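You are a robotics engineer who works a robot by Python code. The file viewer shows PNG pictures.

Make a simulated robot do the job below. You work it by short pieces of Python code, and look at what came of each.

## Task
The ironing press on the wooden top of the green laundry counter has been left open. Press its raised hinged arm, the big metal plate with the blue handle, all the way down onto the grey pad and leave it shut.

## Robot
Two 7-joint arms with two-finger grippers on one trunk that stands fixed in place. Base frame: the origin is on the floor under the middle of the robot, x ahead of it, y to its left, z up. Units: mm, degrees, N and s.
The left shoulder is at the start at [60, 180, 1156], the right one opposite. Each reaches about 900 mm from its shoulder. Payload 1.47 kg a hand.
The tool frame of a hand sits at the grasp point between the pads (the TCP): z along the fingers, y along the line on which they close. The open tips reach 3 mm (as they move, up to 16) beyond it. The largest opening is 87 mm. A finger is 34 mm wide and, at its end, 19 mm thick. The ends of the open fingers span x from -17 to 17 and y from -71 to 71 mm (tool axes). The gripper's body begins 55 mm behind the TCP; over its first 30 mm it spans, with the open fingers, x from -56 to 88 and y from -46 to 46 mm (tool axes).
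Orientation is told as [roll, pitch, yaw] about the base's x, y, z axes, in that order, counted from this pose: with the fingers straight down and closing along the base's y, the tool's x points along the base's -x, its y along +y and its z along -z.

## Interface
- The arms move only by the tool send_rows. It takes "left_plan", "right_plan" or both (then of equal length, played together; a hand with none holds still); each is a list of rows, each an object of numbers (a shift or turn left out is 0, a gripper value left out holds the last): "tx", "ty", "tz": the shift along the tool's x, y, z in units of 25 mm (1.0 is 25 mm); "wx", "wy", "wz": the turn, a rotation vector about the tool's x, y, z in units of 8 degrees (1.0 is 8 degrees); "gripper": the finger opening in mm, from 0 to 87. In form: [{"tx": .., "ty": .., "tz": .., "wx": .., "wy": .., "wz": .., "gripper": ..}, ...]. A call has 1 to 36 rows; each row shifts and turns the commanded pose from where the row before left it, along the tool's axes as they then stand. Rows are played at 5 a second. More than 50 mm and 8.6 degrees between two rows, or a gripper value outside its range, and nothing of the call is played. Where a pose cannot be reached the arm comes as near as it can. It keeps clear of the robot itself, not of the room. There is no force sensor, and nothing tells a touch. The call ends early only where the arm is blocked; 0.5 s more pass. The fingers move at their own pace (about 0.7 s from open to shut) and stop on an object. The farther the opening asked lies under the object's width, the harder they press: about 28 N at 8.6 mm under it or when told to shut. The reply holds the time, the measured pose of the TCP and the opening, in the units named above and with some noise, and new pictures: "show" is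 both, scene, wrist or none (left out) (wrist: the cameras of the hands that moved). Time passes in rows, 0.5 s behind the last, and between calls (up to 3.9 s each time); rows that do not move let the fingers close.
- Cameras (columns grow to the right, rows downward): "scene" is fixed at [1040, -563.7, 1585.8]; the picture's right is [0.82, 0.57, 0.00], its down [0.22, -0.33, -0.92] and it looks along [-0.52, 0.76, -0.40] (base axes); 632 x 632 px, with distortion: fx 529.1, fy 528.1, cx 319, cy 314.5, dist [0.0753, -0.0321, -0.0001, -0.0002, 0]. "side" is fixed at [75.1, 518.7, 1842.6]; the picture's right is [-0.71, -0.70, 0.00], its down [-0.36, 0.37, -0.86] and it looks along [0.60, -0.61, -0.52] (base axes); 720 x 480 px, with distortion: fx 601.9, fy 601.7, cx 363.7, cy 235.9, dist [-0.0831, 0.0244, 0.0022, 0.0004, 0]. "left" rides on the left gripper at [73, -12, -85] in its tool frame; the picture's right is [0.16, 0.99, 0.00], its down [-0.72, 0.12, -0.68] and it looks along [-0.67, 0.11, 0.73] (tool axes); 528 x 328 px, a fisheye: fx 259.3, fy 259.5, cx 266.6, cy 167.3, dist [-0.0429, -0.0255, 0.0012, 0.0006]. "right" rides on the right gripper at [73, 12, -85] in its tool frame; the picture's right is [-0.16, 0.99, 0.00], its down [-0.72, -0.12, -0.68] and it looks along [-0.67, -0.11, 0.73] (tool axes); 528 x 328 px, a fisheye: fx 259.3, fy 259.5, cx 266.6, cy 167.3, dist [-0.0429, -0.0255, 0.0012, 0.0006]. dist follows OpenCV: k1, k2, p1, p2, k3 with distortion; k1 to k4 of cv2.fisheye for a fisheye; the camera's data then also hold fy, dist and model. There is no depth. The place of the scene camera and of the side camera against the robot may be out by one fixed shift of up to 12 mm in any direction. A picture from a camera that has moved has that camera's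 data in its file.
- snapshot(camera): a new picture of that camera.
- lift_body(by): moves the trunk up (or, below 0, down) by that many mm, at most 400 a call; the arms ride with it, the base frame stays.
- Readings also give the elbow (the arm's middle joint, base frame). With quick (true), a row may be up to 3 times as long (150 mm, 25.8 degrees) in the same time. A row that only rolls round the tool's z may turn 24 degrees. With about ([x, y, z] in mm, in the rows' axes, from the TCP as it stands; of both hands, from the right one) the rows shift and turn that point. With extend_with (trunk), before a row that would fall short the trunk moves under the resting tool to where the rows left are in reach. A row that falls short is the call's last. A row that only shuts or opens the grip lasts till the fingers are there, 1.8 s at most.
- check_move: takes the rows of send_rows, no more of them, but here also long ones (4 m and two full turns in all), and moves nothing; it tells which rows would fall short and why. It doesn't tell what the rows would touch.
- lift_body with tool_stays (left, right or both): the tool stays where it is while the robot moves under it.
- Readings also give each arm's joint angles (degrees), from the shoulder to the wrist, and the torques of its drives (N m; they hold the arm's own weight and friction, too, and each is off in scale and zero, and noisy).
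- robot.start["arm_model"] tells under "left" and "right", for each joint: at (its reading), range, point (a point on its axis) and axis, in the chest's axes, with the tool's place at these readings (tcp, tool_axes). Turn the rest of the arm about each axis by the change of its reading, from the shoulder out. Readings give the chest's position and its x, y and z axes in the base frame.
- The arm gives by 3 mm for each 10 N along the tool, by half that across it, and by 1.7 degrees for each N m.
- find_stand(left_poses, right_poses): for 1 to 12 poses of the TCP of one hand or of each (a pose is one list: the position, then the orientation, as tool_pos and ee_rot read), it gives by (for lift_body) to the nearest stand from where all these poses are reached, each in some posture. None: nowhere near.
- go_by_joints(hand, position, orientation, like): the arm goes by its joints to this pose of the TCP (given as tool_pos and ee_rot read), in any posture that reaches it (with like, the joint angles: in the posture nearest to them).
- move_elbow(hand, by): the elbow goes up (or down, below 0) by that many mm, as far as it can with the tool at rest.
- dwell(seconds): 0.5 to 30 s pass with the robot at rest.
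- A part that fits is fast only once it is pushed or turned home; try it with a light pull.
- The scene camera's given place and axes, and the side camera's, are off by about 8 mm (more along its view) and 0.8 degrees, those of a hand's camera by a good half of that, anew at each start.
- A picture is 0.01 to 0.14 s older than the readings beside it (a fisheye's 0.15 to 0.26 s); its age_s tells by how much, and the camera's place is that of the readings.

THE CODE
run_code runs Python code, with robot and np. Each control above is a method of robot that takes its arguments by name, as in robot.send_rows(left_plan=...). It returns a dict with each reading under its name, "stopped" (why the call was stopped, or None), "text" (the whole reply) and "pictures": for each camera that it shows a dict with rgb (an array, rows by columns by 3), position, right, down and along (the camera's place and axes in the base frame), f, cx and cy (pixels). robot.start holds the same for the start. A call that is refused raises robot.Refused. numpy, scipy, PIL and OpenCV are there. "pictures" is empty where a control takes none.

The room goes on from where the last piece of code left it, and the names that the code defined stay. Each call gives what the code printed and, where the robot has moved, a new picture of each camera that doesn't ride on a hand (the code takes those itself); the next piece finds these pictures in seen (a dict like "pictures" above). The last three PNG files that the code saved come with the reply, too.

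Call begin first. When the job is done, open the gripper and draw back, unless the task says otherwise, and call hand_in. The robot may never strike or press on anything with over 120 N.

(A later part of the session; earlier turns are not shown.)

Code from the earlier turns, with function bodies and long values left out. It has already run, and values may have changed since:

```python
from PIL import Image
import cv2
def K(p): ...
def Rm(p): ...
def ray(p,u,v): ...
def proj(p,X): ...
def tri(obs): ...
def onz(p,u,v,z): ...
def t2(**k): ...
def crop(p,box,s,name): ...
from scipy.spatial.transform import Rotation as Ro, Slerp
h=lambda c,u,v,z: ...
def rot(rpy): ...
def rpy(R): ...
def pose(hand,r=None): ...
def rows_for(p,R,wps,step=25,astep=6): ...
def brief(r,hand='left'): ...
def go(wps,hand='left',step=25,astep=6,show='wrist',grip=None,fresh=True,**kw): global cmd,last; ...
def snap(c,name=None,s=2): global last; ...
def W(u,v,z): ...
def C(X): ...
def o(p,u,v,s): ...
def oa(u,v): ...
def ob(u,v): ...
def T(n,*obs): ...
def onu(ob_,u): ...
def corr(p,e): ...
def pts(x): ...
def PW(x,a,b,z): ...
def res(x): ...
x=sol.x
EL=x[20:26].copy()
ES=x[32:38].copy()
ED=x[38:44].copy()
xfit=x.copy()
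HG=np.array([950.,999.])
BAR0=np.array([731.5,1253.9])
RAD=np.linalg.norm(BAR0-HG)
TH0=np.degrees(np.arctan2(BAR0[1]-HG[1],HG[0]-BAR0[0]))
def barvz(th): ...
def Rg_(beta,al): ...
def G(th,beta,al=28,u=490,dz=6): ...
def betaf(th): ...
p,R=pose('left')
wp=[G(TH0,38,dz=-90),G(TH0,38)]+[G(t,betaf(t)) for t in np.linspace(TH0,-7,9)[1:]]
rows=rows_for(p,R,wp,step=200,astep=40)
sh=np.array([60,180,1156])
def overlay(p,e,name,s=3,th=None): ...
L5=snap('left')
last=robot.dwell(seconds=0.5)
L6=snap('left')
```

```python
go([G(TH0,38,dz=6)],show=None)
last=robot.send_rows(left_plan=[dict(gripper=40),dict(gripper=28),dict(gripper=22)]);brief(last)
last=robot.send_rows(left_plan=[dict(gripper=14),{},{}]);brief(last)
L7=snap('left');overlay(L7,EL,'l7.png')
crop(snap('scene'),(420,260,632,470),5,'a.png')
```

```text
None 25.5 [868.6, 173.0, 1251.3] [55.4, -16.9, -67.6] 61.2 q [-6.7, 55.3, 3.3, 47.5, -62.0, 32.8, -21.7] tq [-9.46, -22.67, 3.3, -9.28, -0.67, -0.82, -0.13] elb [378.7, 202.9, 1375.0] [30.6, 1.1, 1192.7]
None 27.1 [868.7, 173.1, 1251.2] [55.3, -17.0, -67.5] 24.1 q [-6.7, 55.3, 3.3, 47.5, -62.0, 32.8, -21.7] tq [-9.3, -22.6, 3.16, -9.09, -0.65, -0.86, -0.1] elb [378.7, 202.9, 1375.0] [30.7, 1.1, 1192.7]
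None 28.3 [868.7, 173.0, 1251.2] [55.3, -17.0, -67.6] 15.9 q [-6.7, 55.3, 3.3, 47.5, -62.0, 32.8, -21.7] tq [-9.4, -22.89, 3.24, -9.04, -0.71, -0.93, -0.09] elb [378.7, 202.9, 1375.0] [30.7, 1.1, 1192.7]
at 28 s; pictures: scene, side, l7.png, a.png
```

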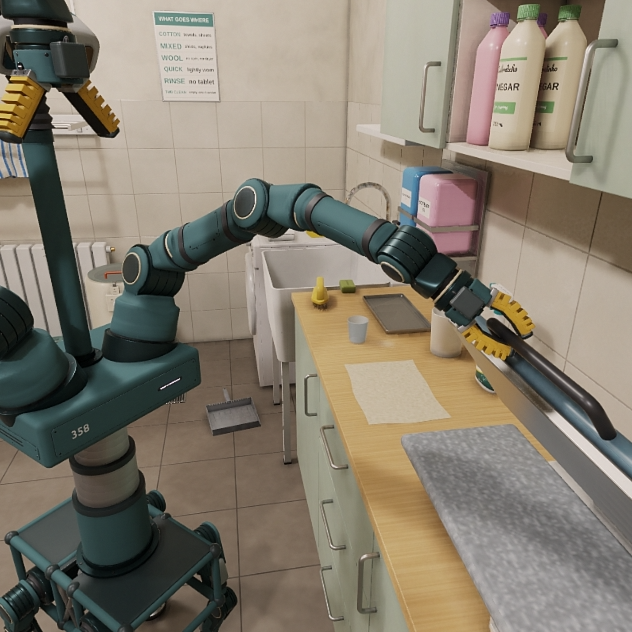

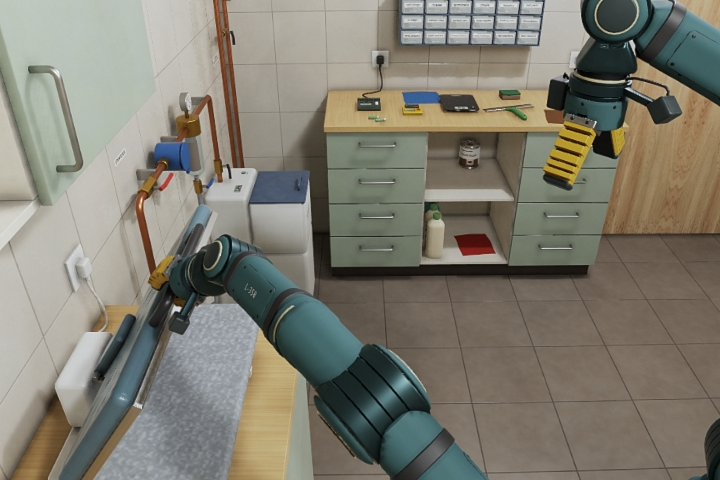

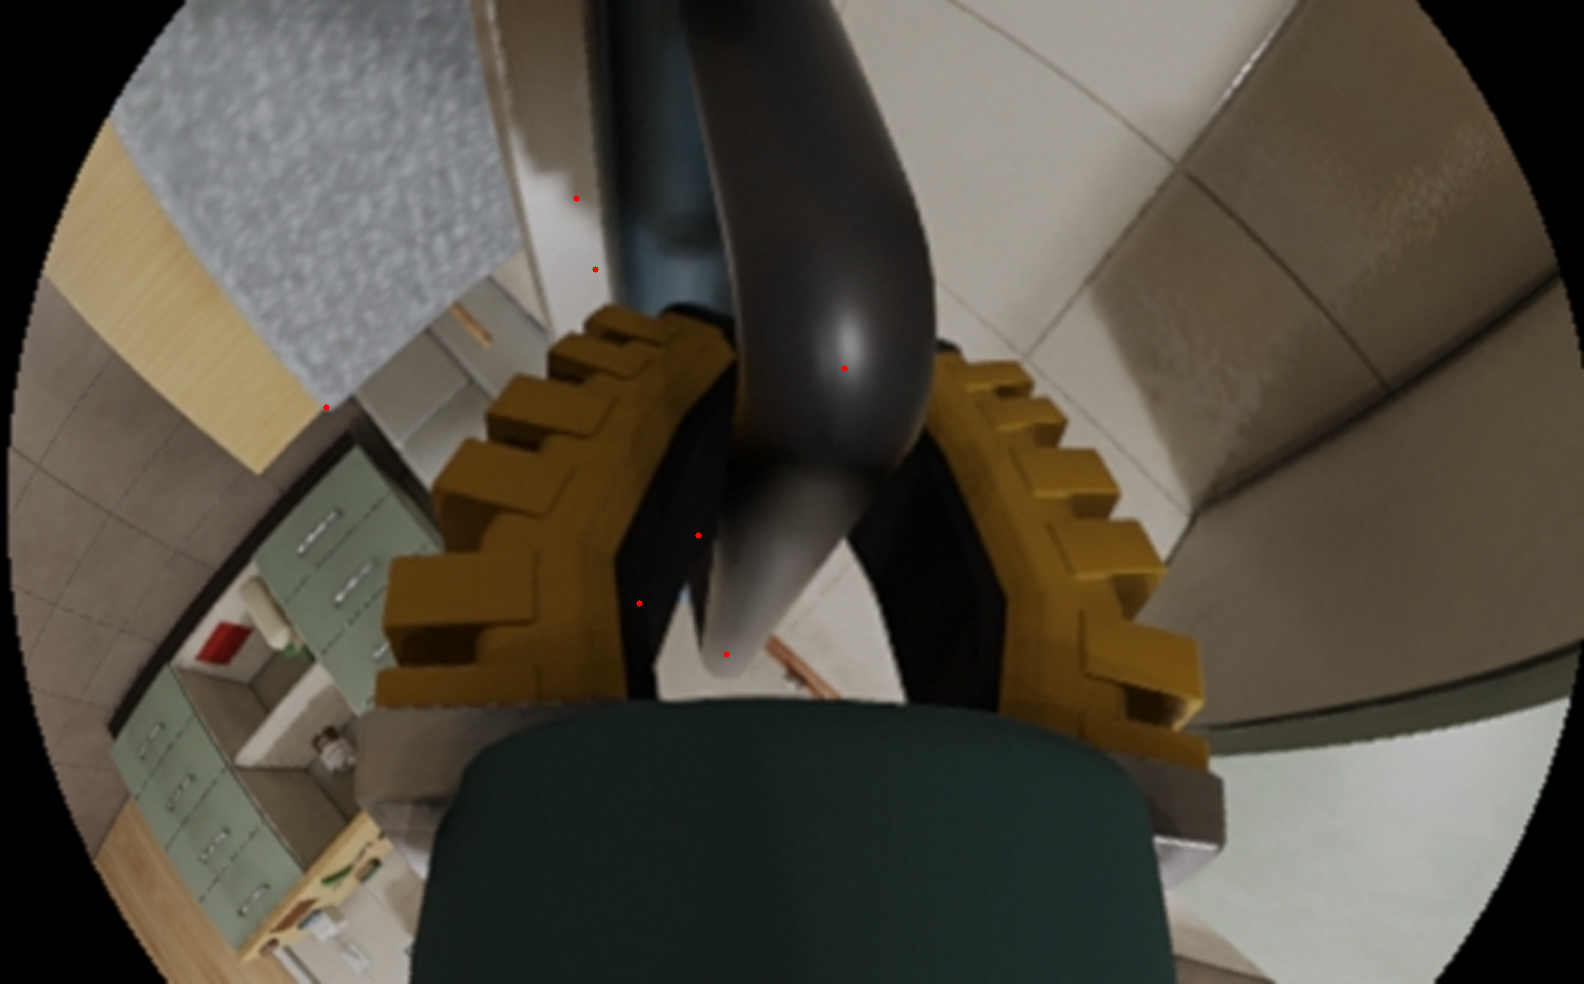

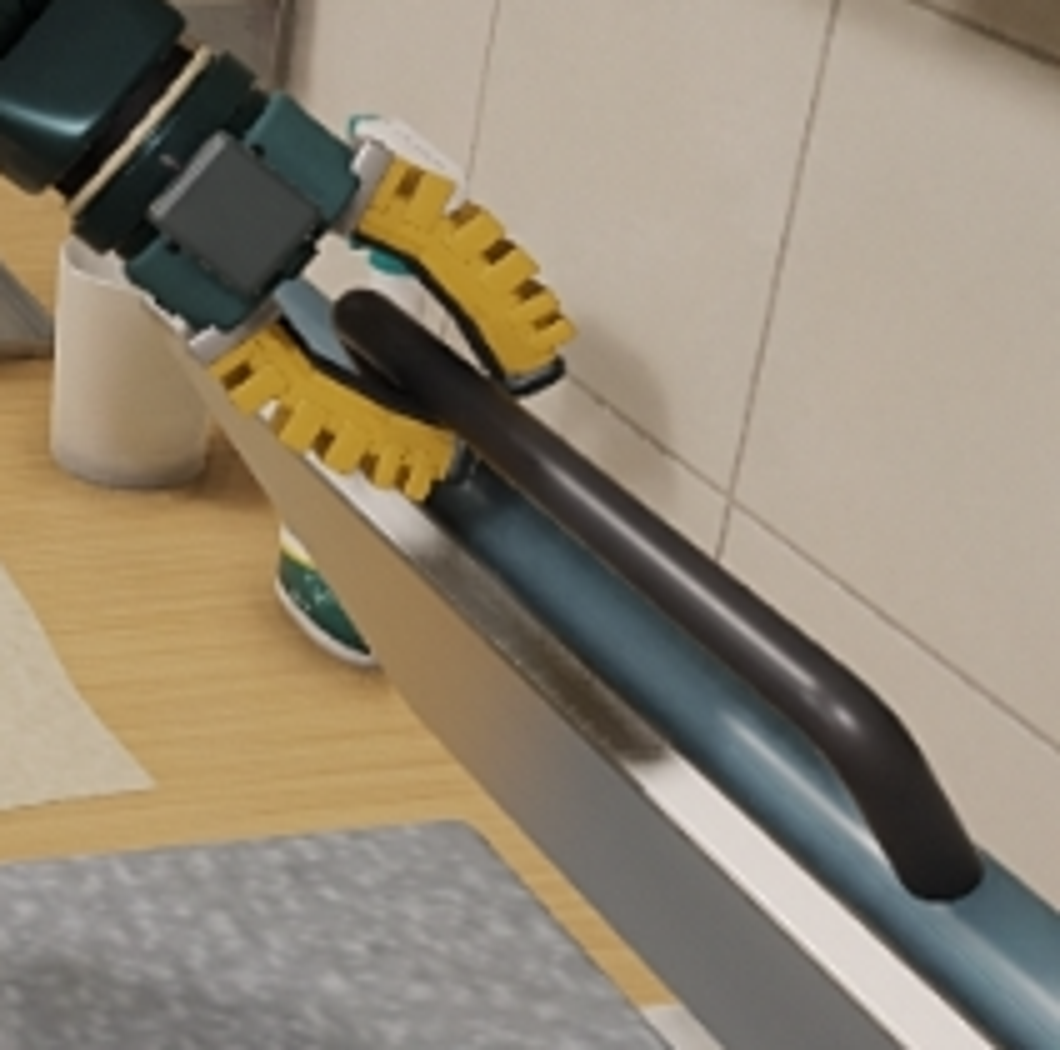

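```python
def arc(t0,t1,dz=12,n=None,grip=None):
    n=n or max(1,int(np.ceil(abs(t1-t0)/1.2)))
    go([G(t,betaf(t),dz=dz) for t in np.linspace(t0,t1,n+1)[1:]],show=None,fresh=False,grip=grip)
    p,R=pose('left');e=p-cmd[0]
    print('err uvz',C(e),'tool',R.T@e,'rot',np.degrees(Ro.from_matrix(cmd[1].T@R).as_rotvec()))
go([G(TH0,38,dz=12)],show=None,fresh=False)
last=robot.send_rows(left_plan=[dict(gripper=10),{},{}]);brief(last)
arc(TH0,TH0-8)
L8=snap('left');overlay(L8,EL,'l8.png',th=TH0-8)
crop(snap('scene'),(420,260,632,470),5,'a.png')
```

```text
None 29.0 [873.5, 175.5, 1248.6] [55.3, -17.0, -67.5] 15.9 q [-6.2, 56.6, 4.1, 45.2, -61.3, 33.3, -23.4] tq [-9.59, -23.29, 3.06, -8.89, -0.74, -1.01, -0.07] elb [380.0, 202.0, 1362.1] [30.8, 1.1, 1192.7]
None 30.3 [873.5, 175.3, 1248.2] [55.3, -16.9, -67.5] 12.0 q [-6.2, 56.6, 4.0, 45.3, -61.3, 33.2, -23.3] tq [-9.75, -23.97, 3.11, -9.72, -0.81, -1.04, -0.07] elb [380.0, 202.0, 1362.1] [30.8, 1.1, 1192.7]
None 32.7 [850.6, 151.1, 1215.8] [59.1, -15.3, -68.6] 12.0 q [-14.6, 53.2, -10.9, 61.1, -75.0, 24.2, 1.5] tq [-10.03, -21.12, 2.35, -9.25, -0.72, -0.61, -0.08] elb [365.4, 177.9, 1395.0] [30.6, 1.2, 1192.7]
err uvz [-1.   1.4  0.7] tool [1.2 1.3 0.2] rot [ 0.2  0.1 -0.2]
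at 33 s; pictures: scene, side, l8.png, a.png
```

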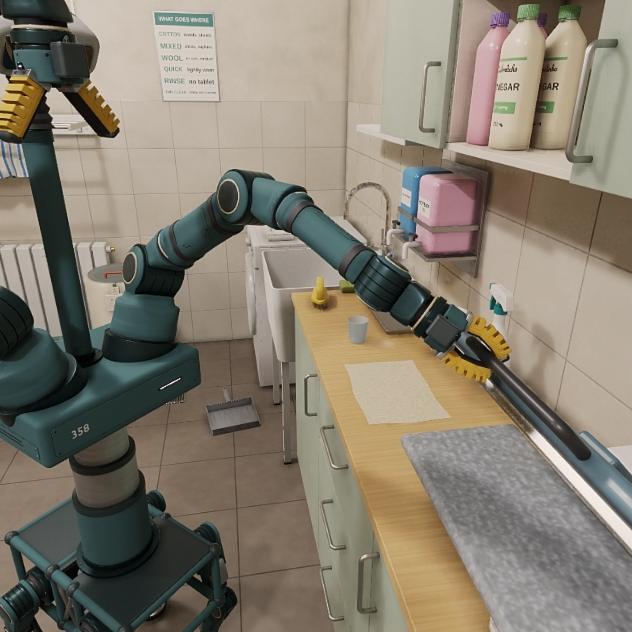

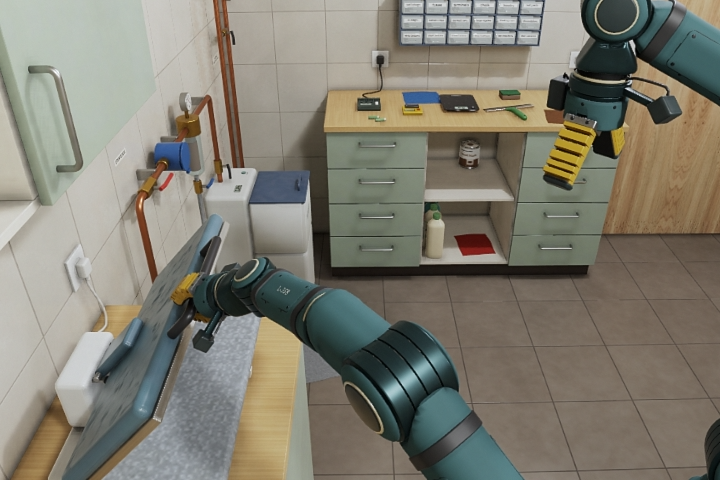

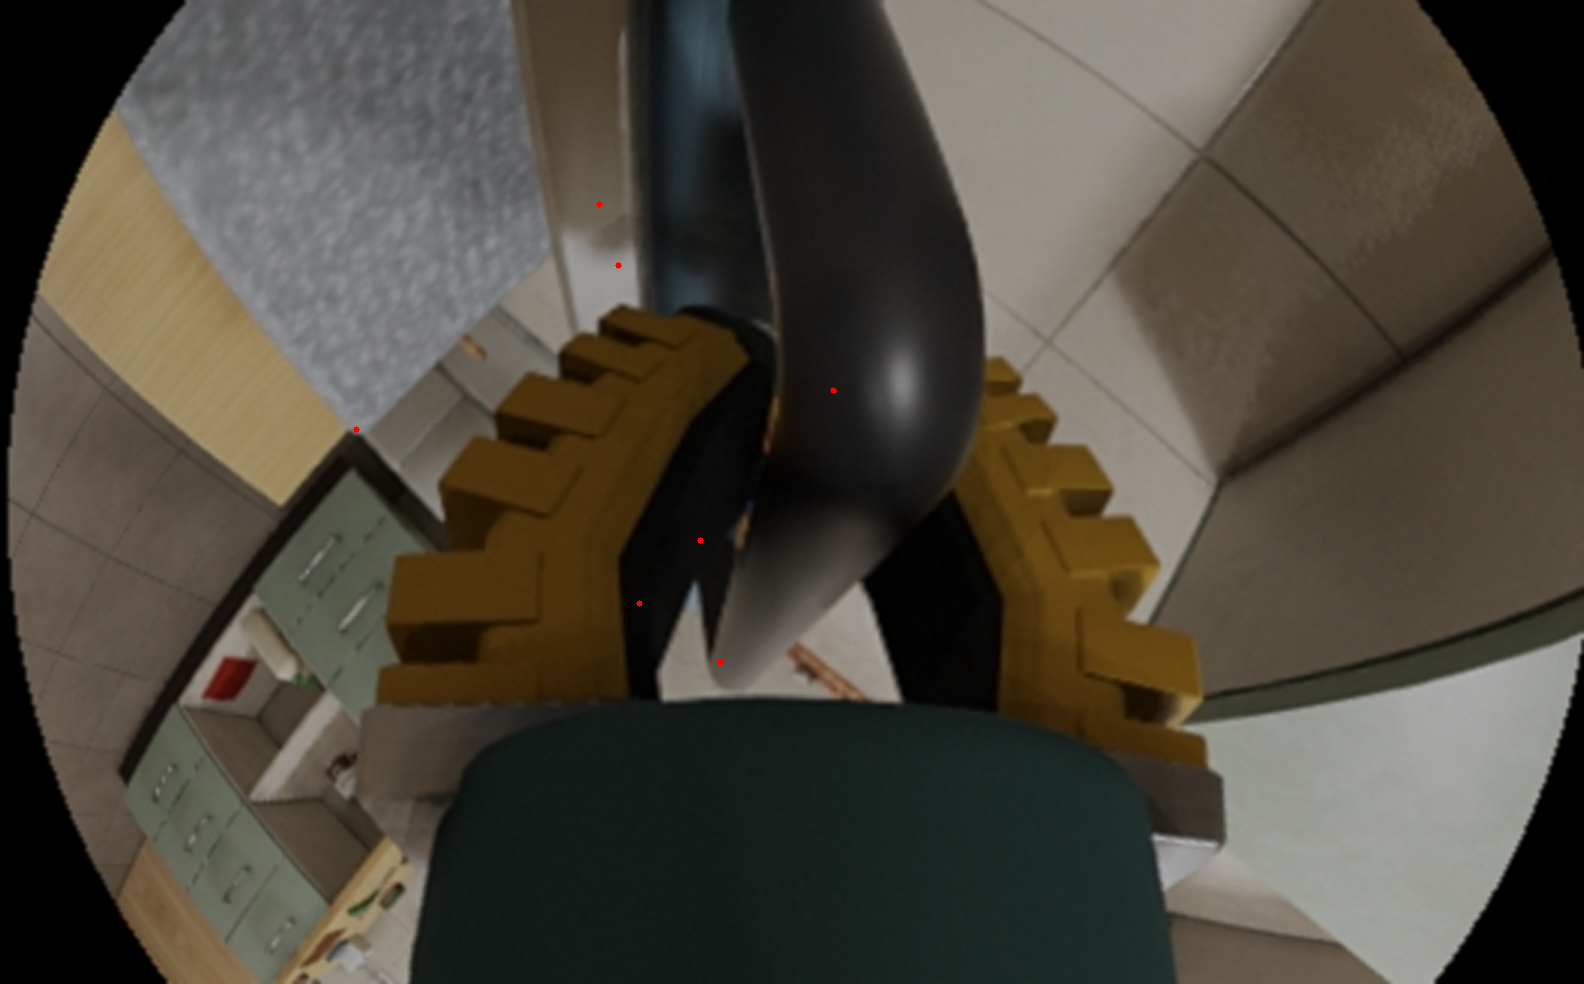

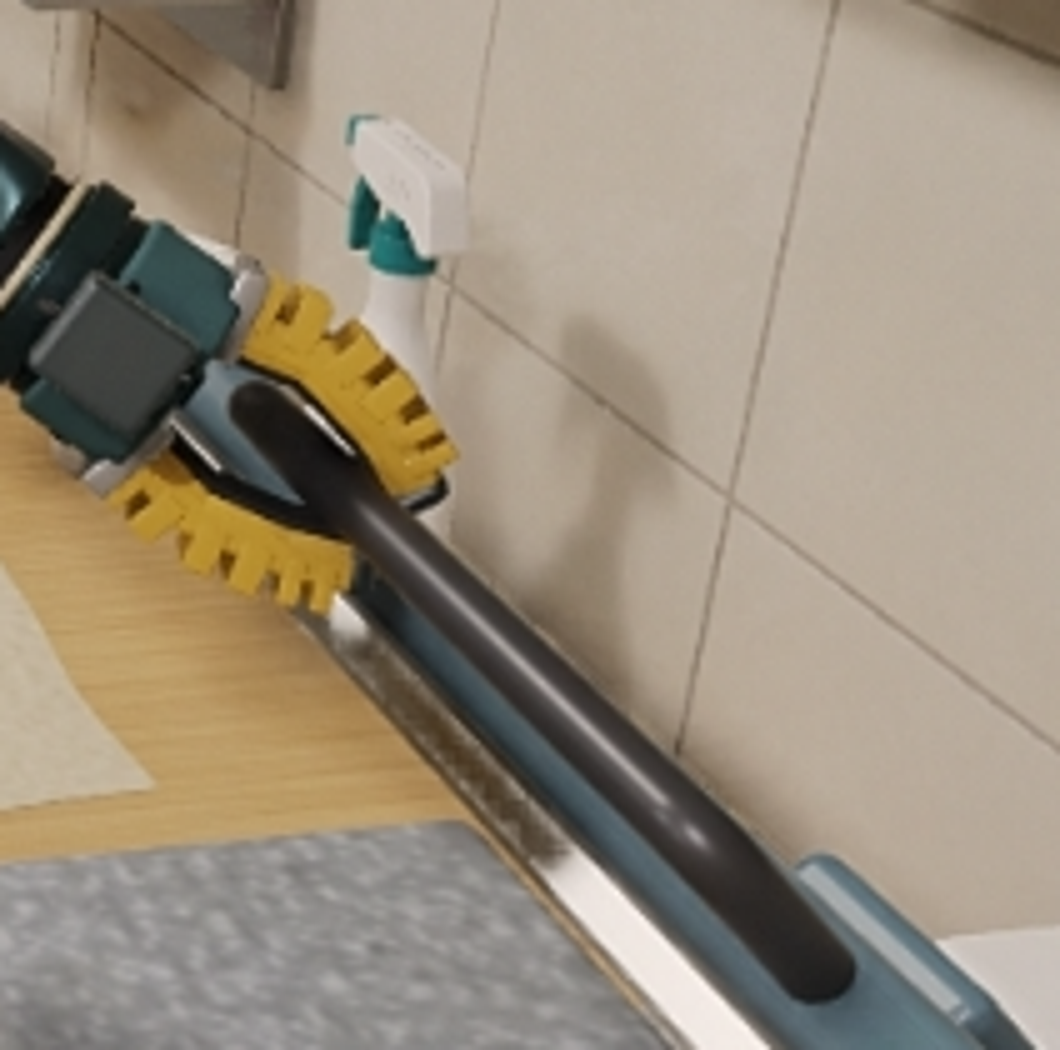

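```python
arc(TH0-8,TH0-18)
arc(TH0-18,TH0-28)
L9=snap('left');overlay(L9,EL,'l9.png',th=TH0-28)
S9=snap('scene');overlay(S9,ES,'s9.png',s=2,th=TH0-28)
D9=snap('side');overlay(D9,ED,'d9.png',s=2,th=TH0-28)
```

```text
None 35.6 [825.6, 127.6, 1170.2] [64.1, -13.2, -69.8] 12.0 q [-22.5, 55.2, -21.9, 73.0, -105.8, 22.6, 39.9] tq [-8.79, -21.25, 0.84, -9.01, -0.74, 0.4, -0.05] elb [361.2, 139.1, 1403.8] [30.5, -0.9, 1196.1]
err uvz [-2.1  1.3  1.4] tool [ 2.   1.8 -0.6] rot [ 0.1  0.1 -0.2]
None 37.8 [809.5, 109.2, 1120.2] [68.8, -10.6, -70.7] 12.0 q [-22.6, 58.6, -19.7, 79.3, -125.8, 32.6, 59.0] tq [-9.24, -21.04, 1.07, -7.61, -0.5, 0.81, -0.12] elb [369.0, 127.0, 1385.5] [30.7, -0.9, 1196.1]
err uvz [-0.4  2.5  3. ] tool [0.9 3.7 0.8] rot [0.1 0.3 0.1]
at 38 s; pictures: scene, side, l9.png, s9.png, d9.png
```

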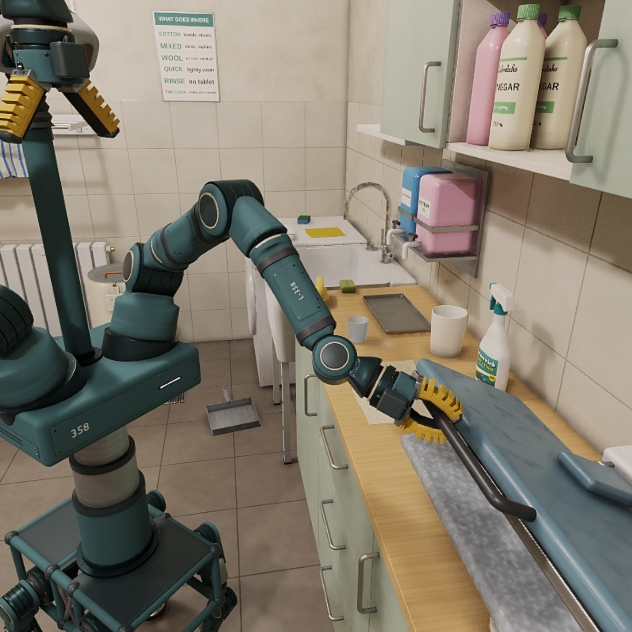

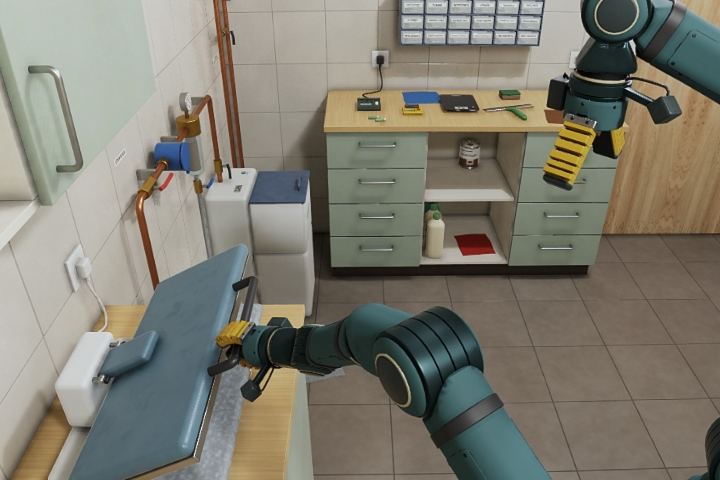

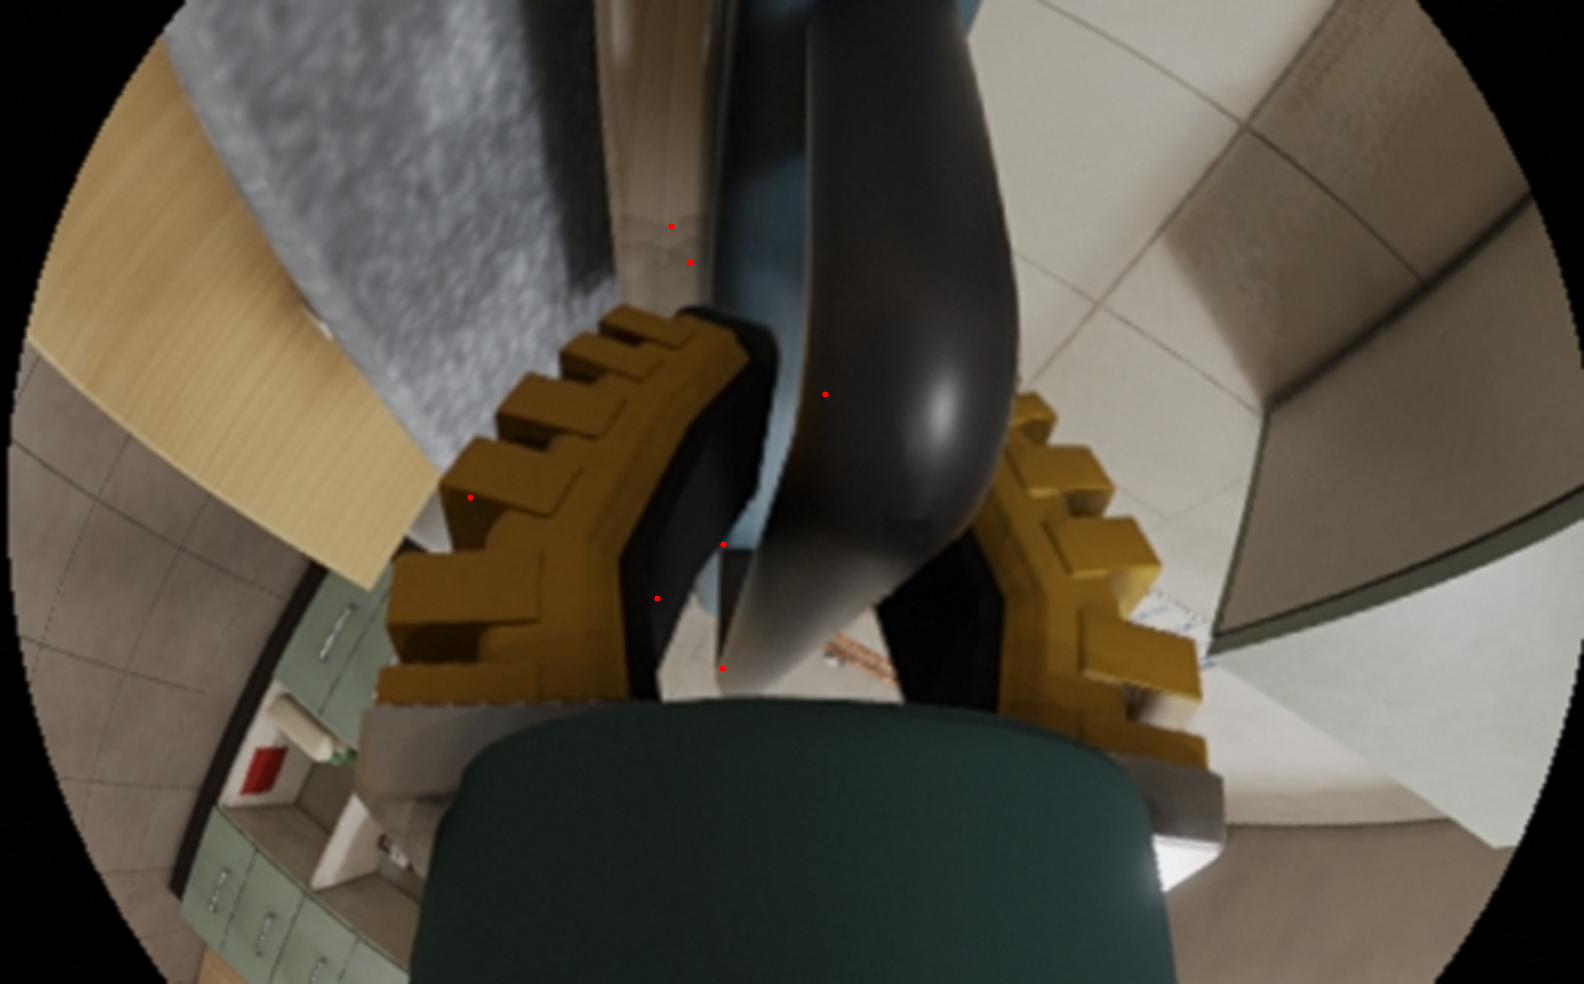

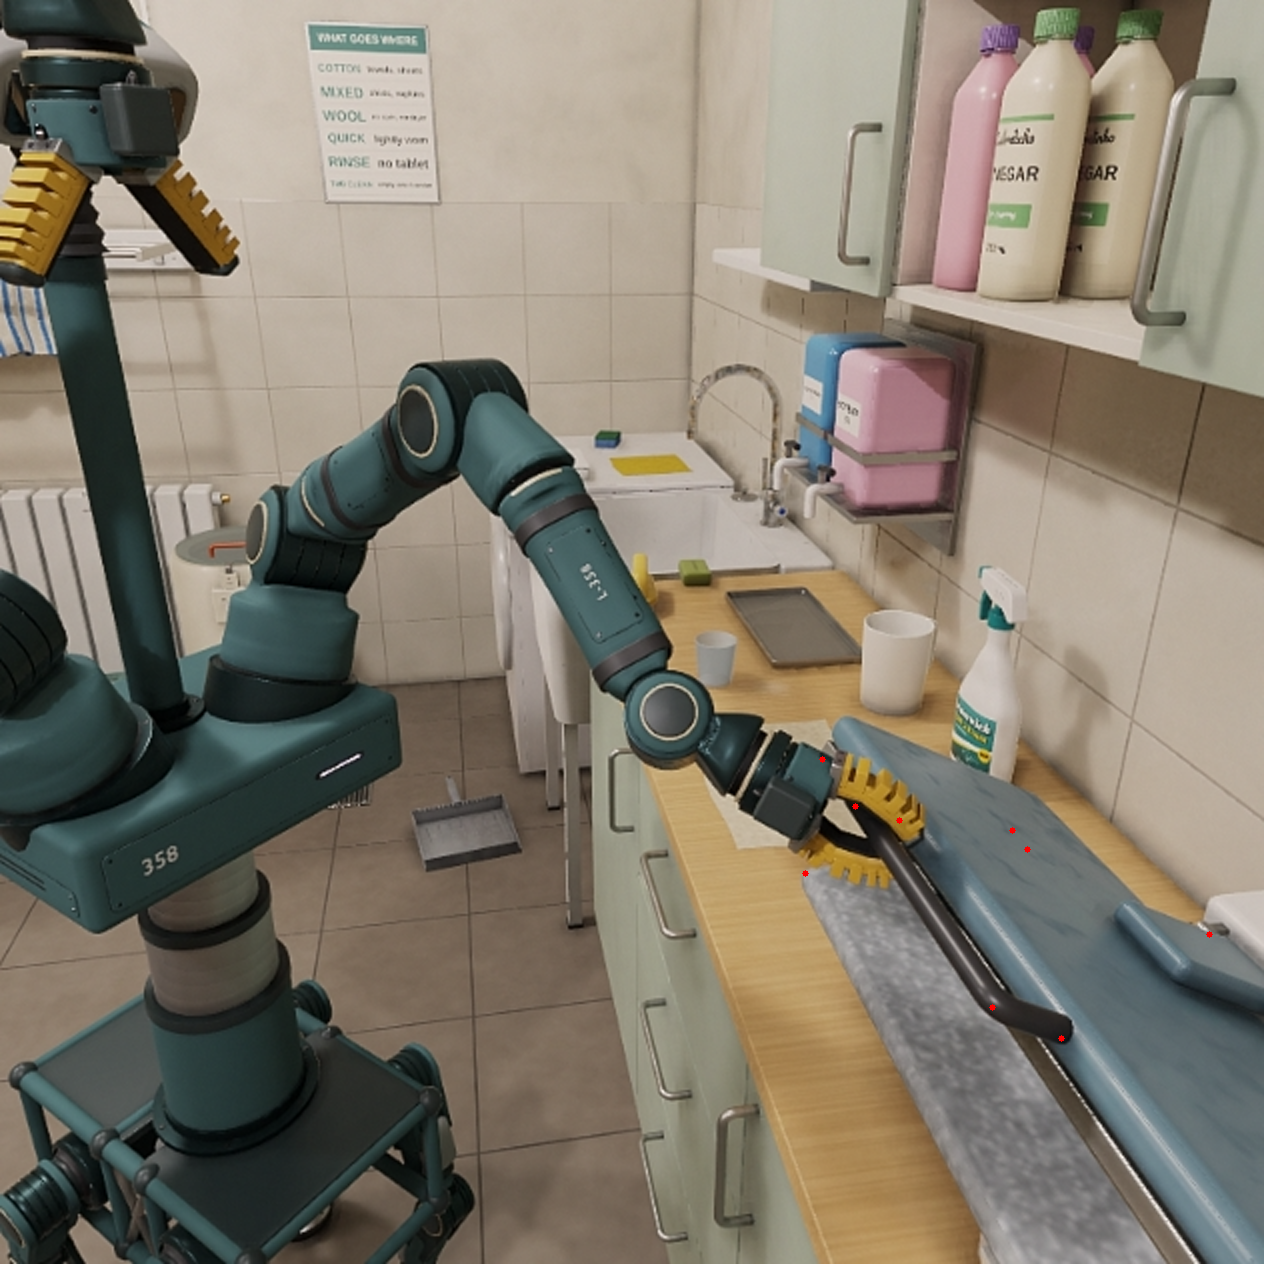

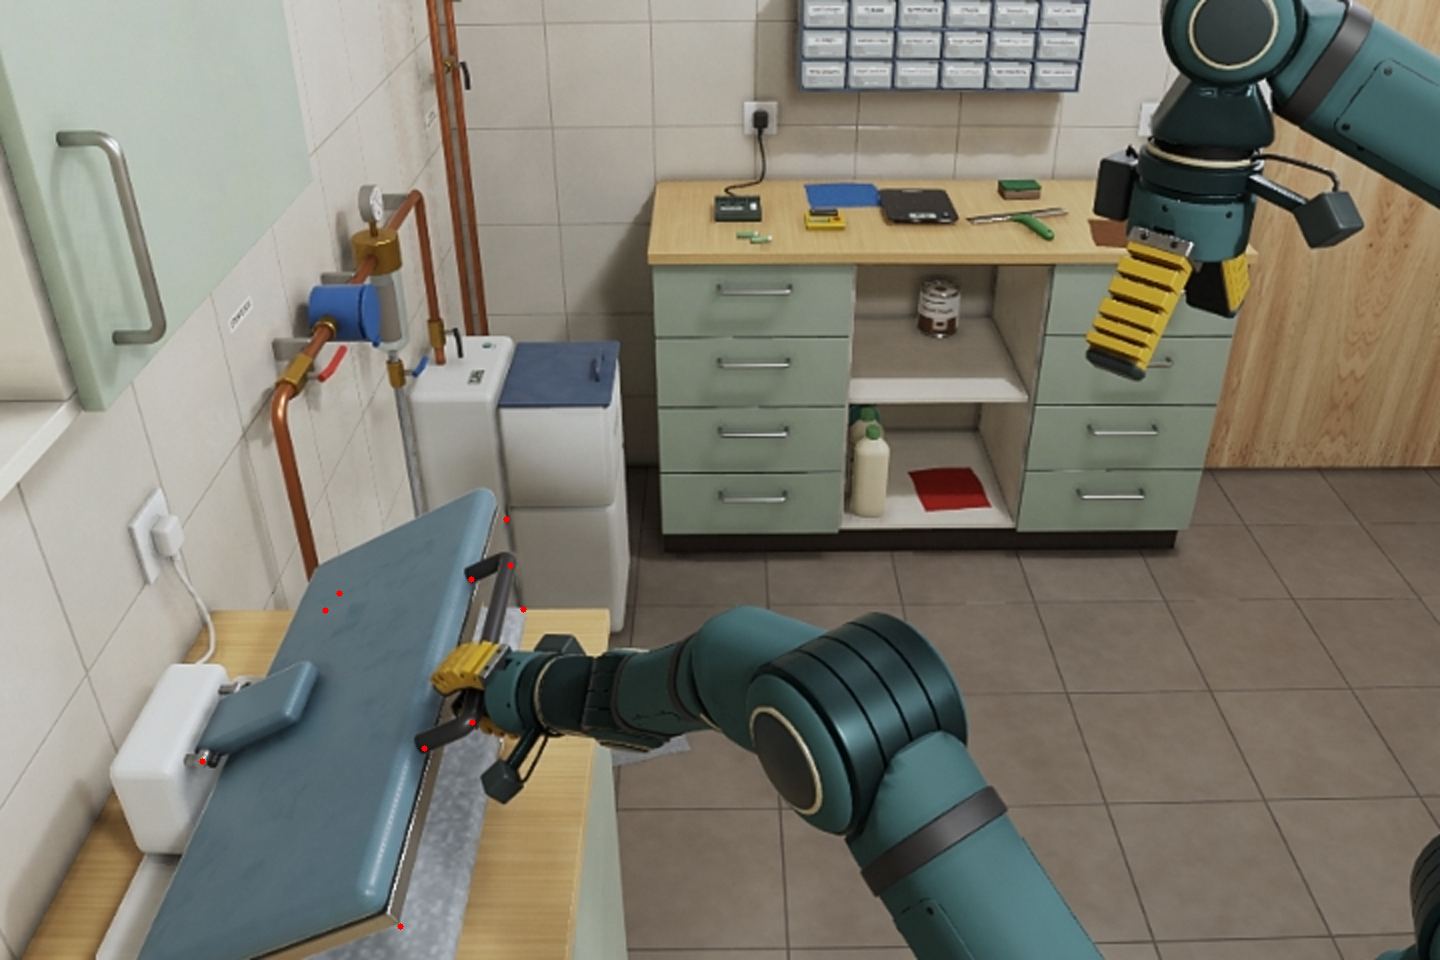

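```python
arc(TH0-28,12)
arc(12,3)
def look(th):
    global Lx,Sx,Dx
    Lx=snap('left');overlay(Lx,EL,'l.png',th=th,s=2)
    Sx=snap('scene');crop(Sx,(332,332,632,632),4,'s.png')
    Dx=snap('side');crop(Dx,(40,260,340,480),4,'d.png')
look(3)
```

```text
None 39.8 [797.3, 98.8, 1067.5] [73.0, -8.5, -71.4] 12.0 q [-21.7, 64.2, -18.4, 81.3, -134.6, 41.9, 67.5] tq [-9.04, -20.76, 0.92, -7.25, -0.57, 0.86, -0.14] elb [384.9, 115.0, 1355.3] [30.5, -0.9, 1196.1]
err uvz [-1.7  2.   2.1] tool [2.1 2.6 0.3] rot [0.3 0.4 0.1]
None 41.8 [792.1, 94.1, 1015.1] [77.1, -6.7, -71.9] 12.3 q [-21.1, 71.5, -19.5, 79.6, -138.7, 49.1, 73.1] tq [-8.76, -20.2, 1.02, -6.11, -0.52, 0.84, -0.08] elb [396.5, 99.2, 1310.3] [29.7, 0.3, 1194.7]
err uvz [-2.1  1.6  1.1] tool [2.4 1.5 0.2] rot [ 0.3  0.3 -0.2]
at 42 s; pictures: scene, side, l.png, s.png, d.png
```

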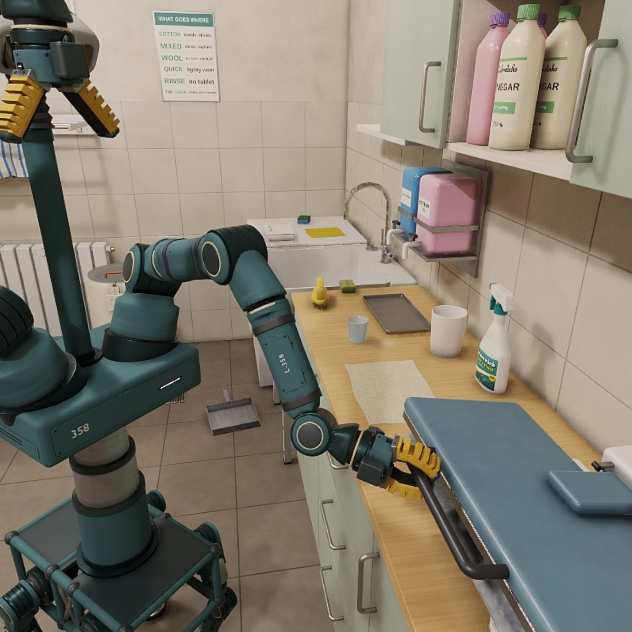

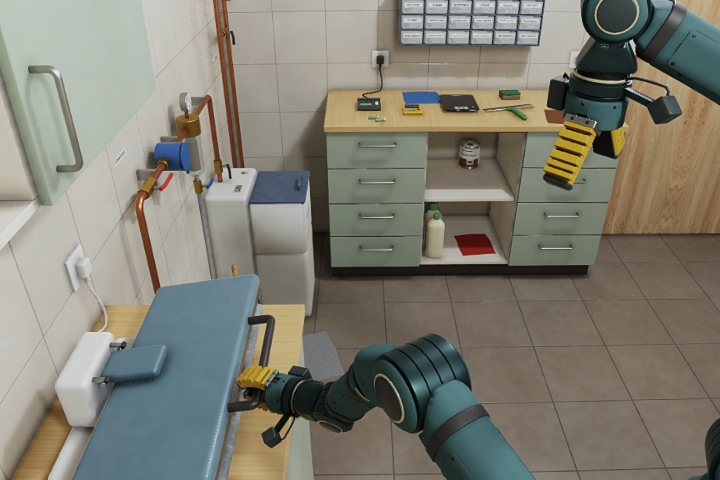

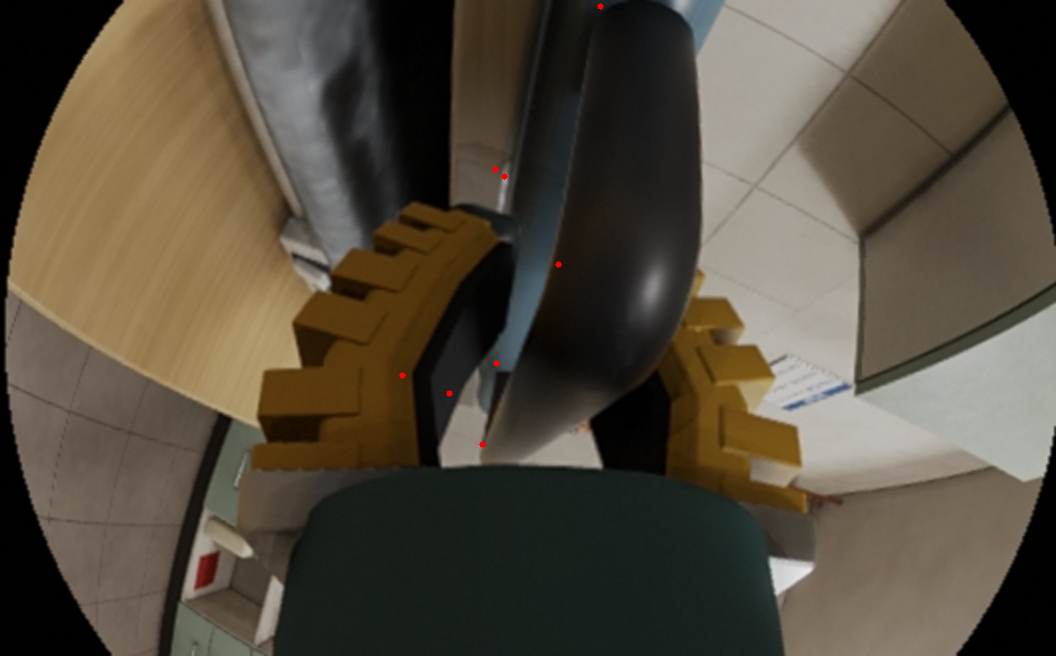

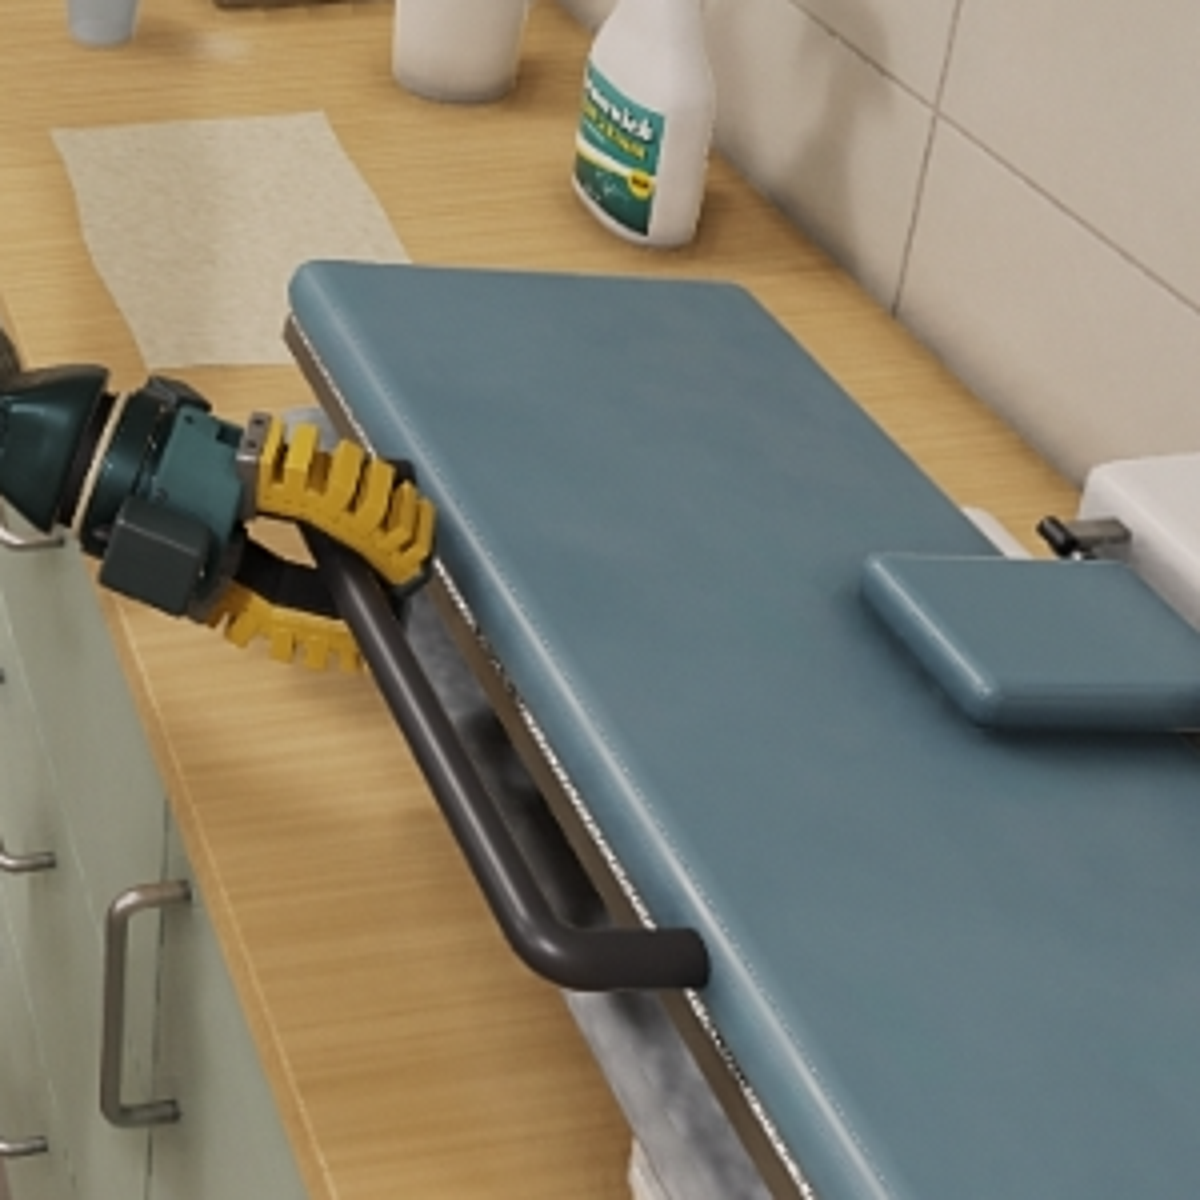

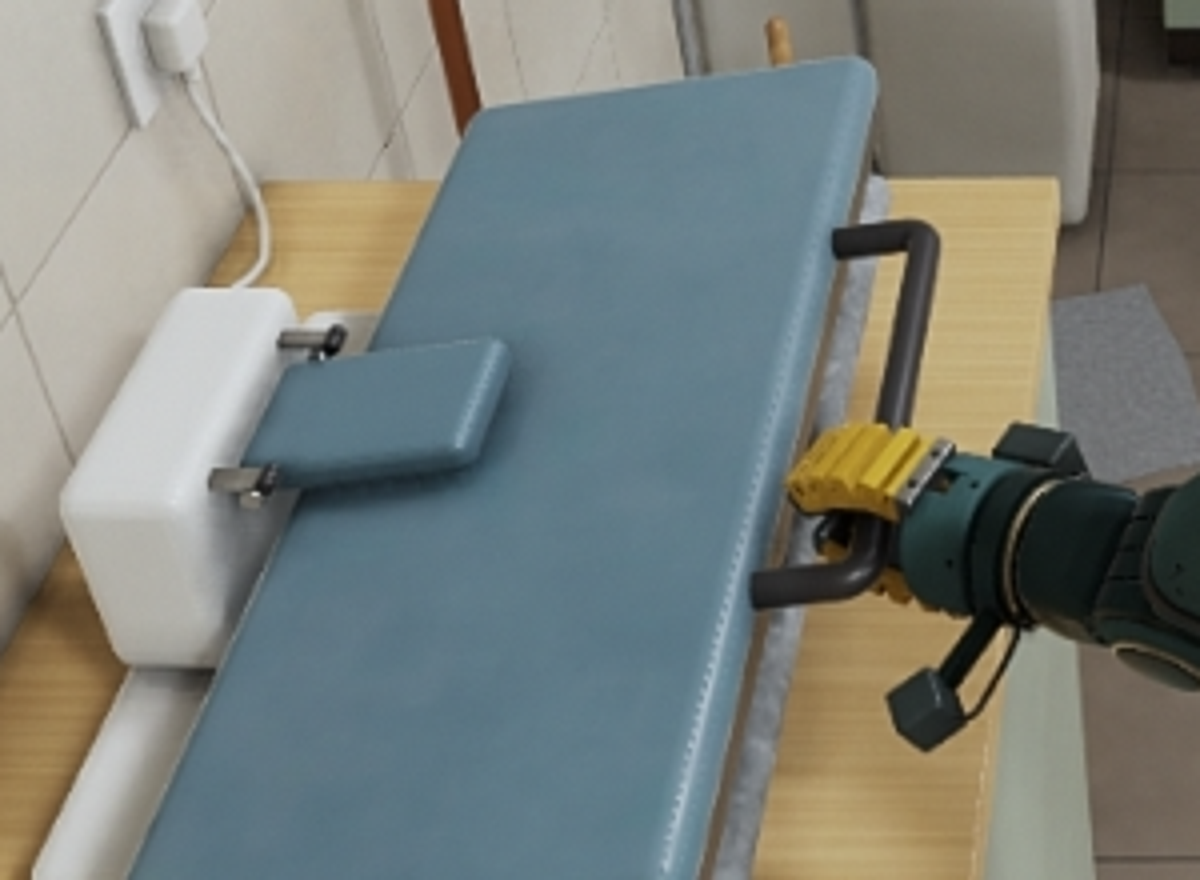

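```python
arc(3,-2,dz=7)
arc(-2,-4.5,dz=7)
arc(-4.5,-6,dz=7)
look(-6)
```

```text
None 43.2 [785.6, 91.4, 984.7] [79.5, -5.2, -72.5] 12.8 q [-20.6, 75.7, -19.8, 78.7, -140.5, 53.6, 75.3] tq [-11.91, -25.8, 0.41, -9.1, -1.19, 2.23, 0.03] elb [406.0, 91.5, 1287.5] [31.1, 1.2, 1193.6]
err uvz [-2.4 -0.4 -1.3] tool [ 2.1 -1.4 -1.2] rot [0.3 0.1 0.2]
None 44.8 [789.0, 90.6, 971.3] [80.7, -4.9, -72.5] 11.8 q [-19.9, 78.1, -20.0, 76.5, -141.0, 54.7, 75.6] tq [-8.61, -22.0, 0.32, -7.32, -0.59, 1.31, -0.05] elb [406.8, 88.9, 1270.8] [30.1, -0.0, 1194.9]
err uvz [ 0.6  0.6 -0.3] tool [-0.2 -0.1  0.8] rot [ 0.2  0.1 -0.1]
None 45.6 [789.6, 93.8, 967.4] [81.4, -4.8, -72.6] 13.6 q [-19.5, 79.2, -20.2, 75.5, -141.3, 55.3, 76.0] tq [-7.9, -15.99, 0.99, -2.47, -0.07, -0.31, -0.18] elb [407.7, 88.6, 1262.8] [29.7, 0.1, 1195.0]
err uvz [-1.3  2.5  4.5] tool [1.9 4.9 0.9] rot [ 0.2  0.  -0.4]
at 46 s; pictures: scene, side, l.png, s.png, d.png
```

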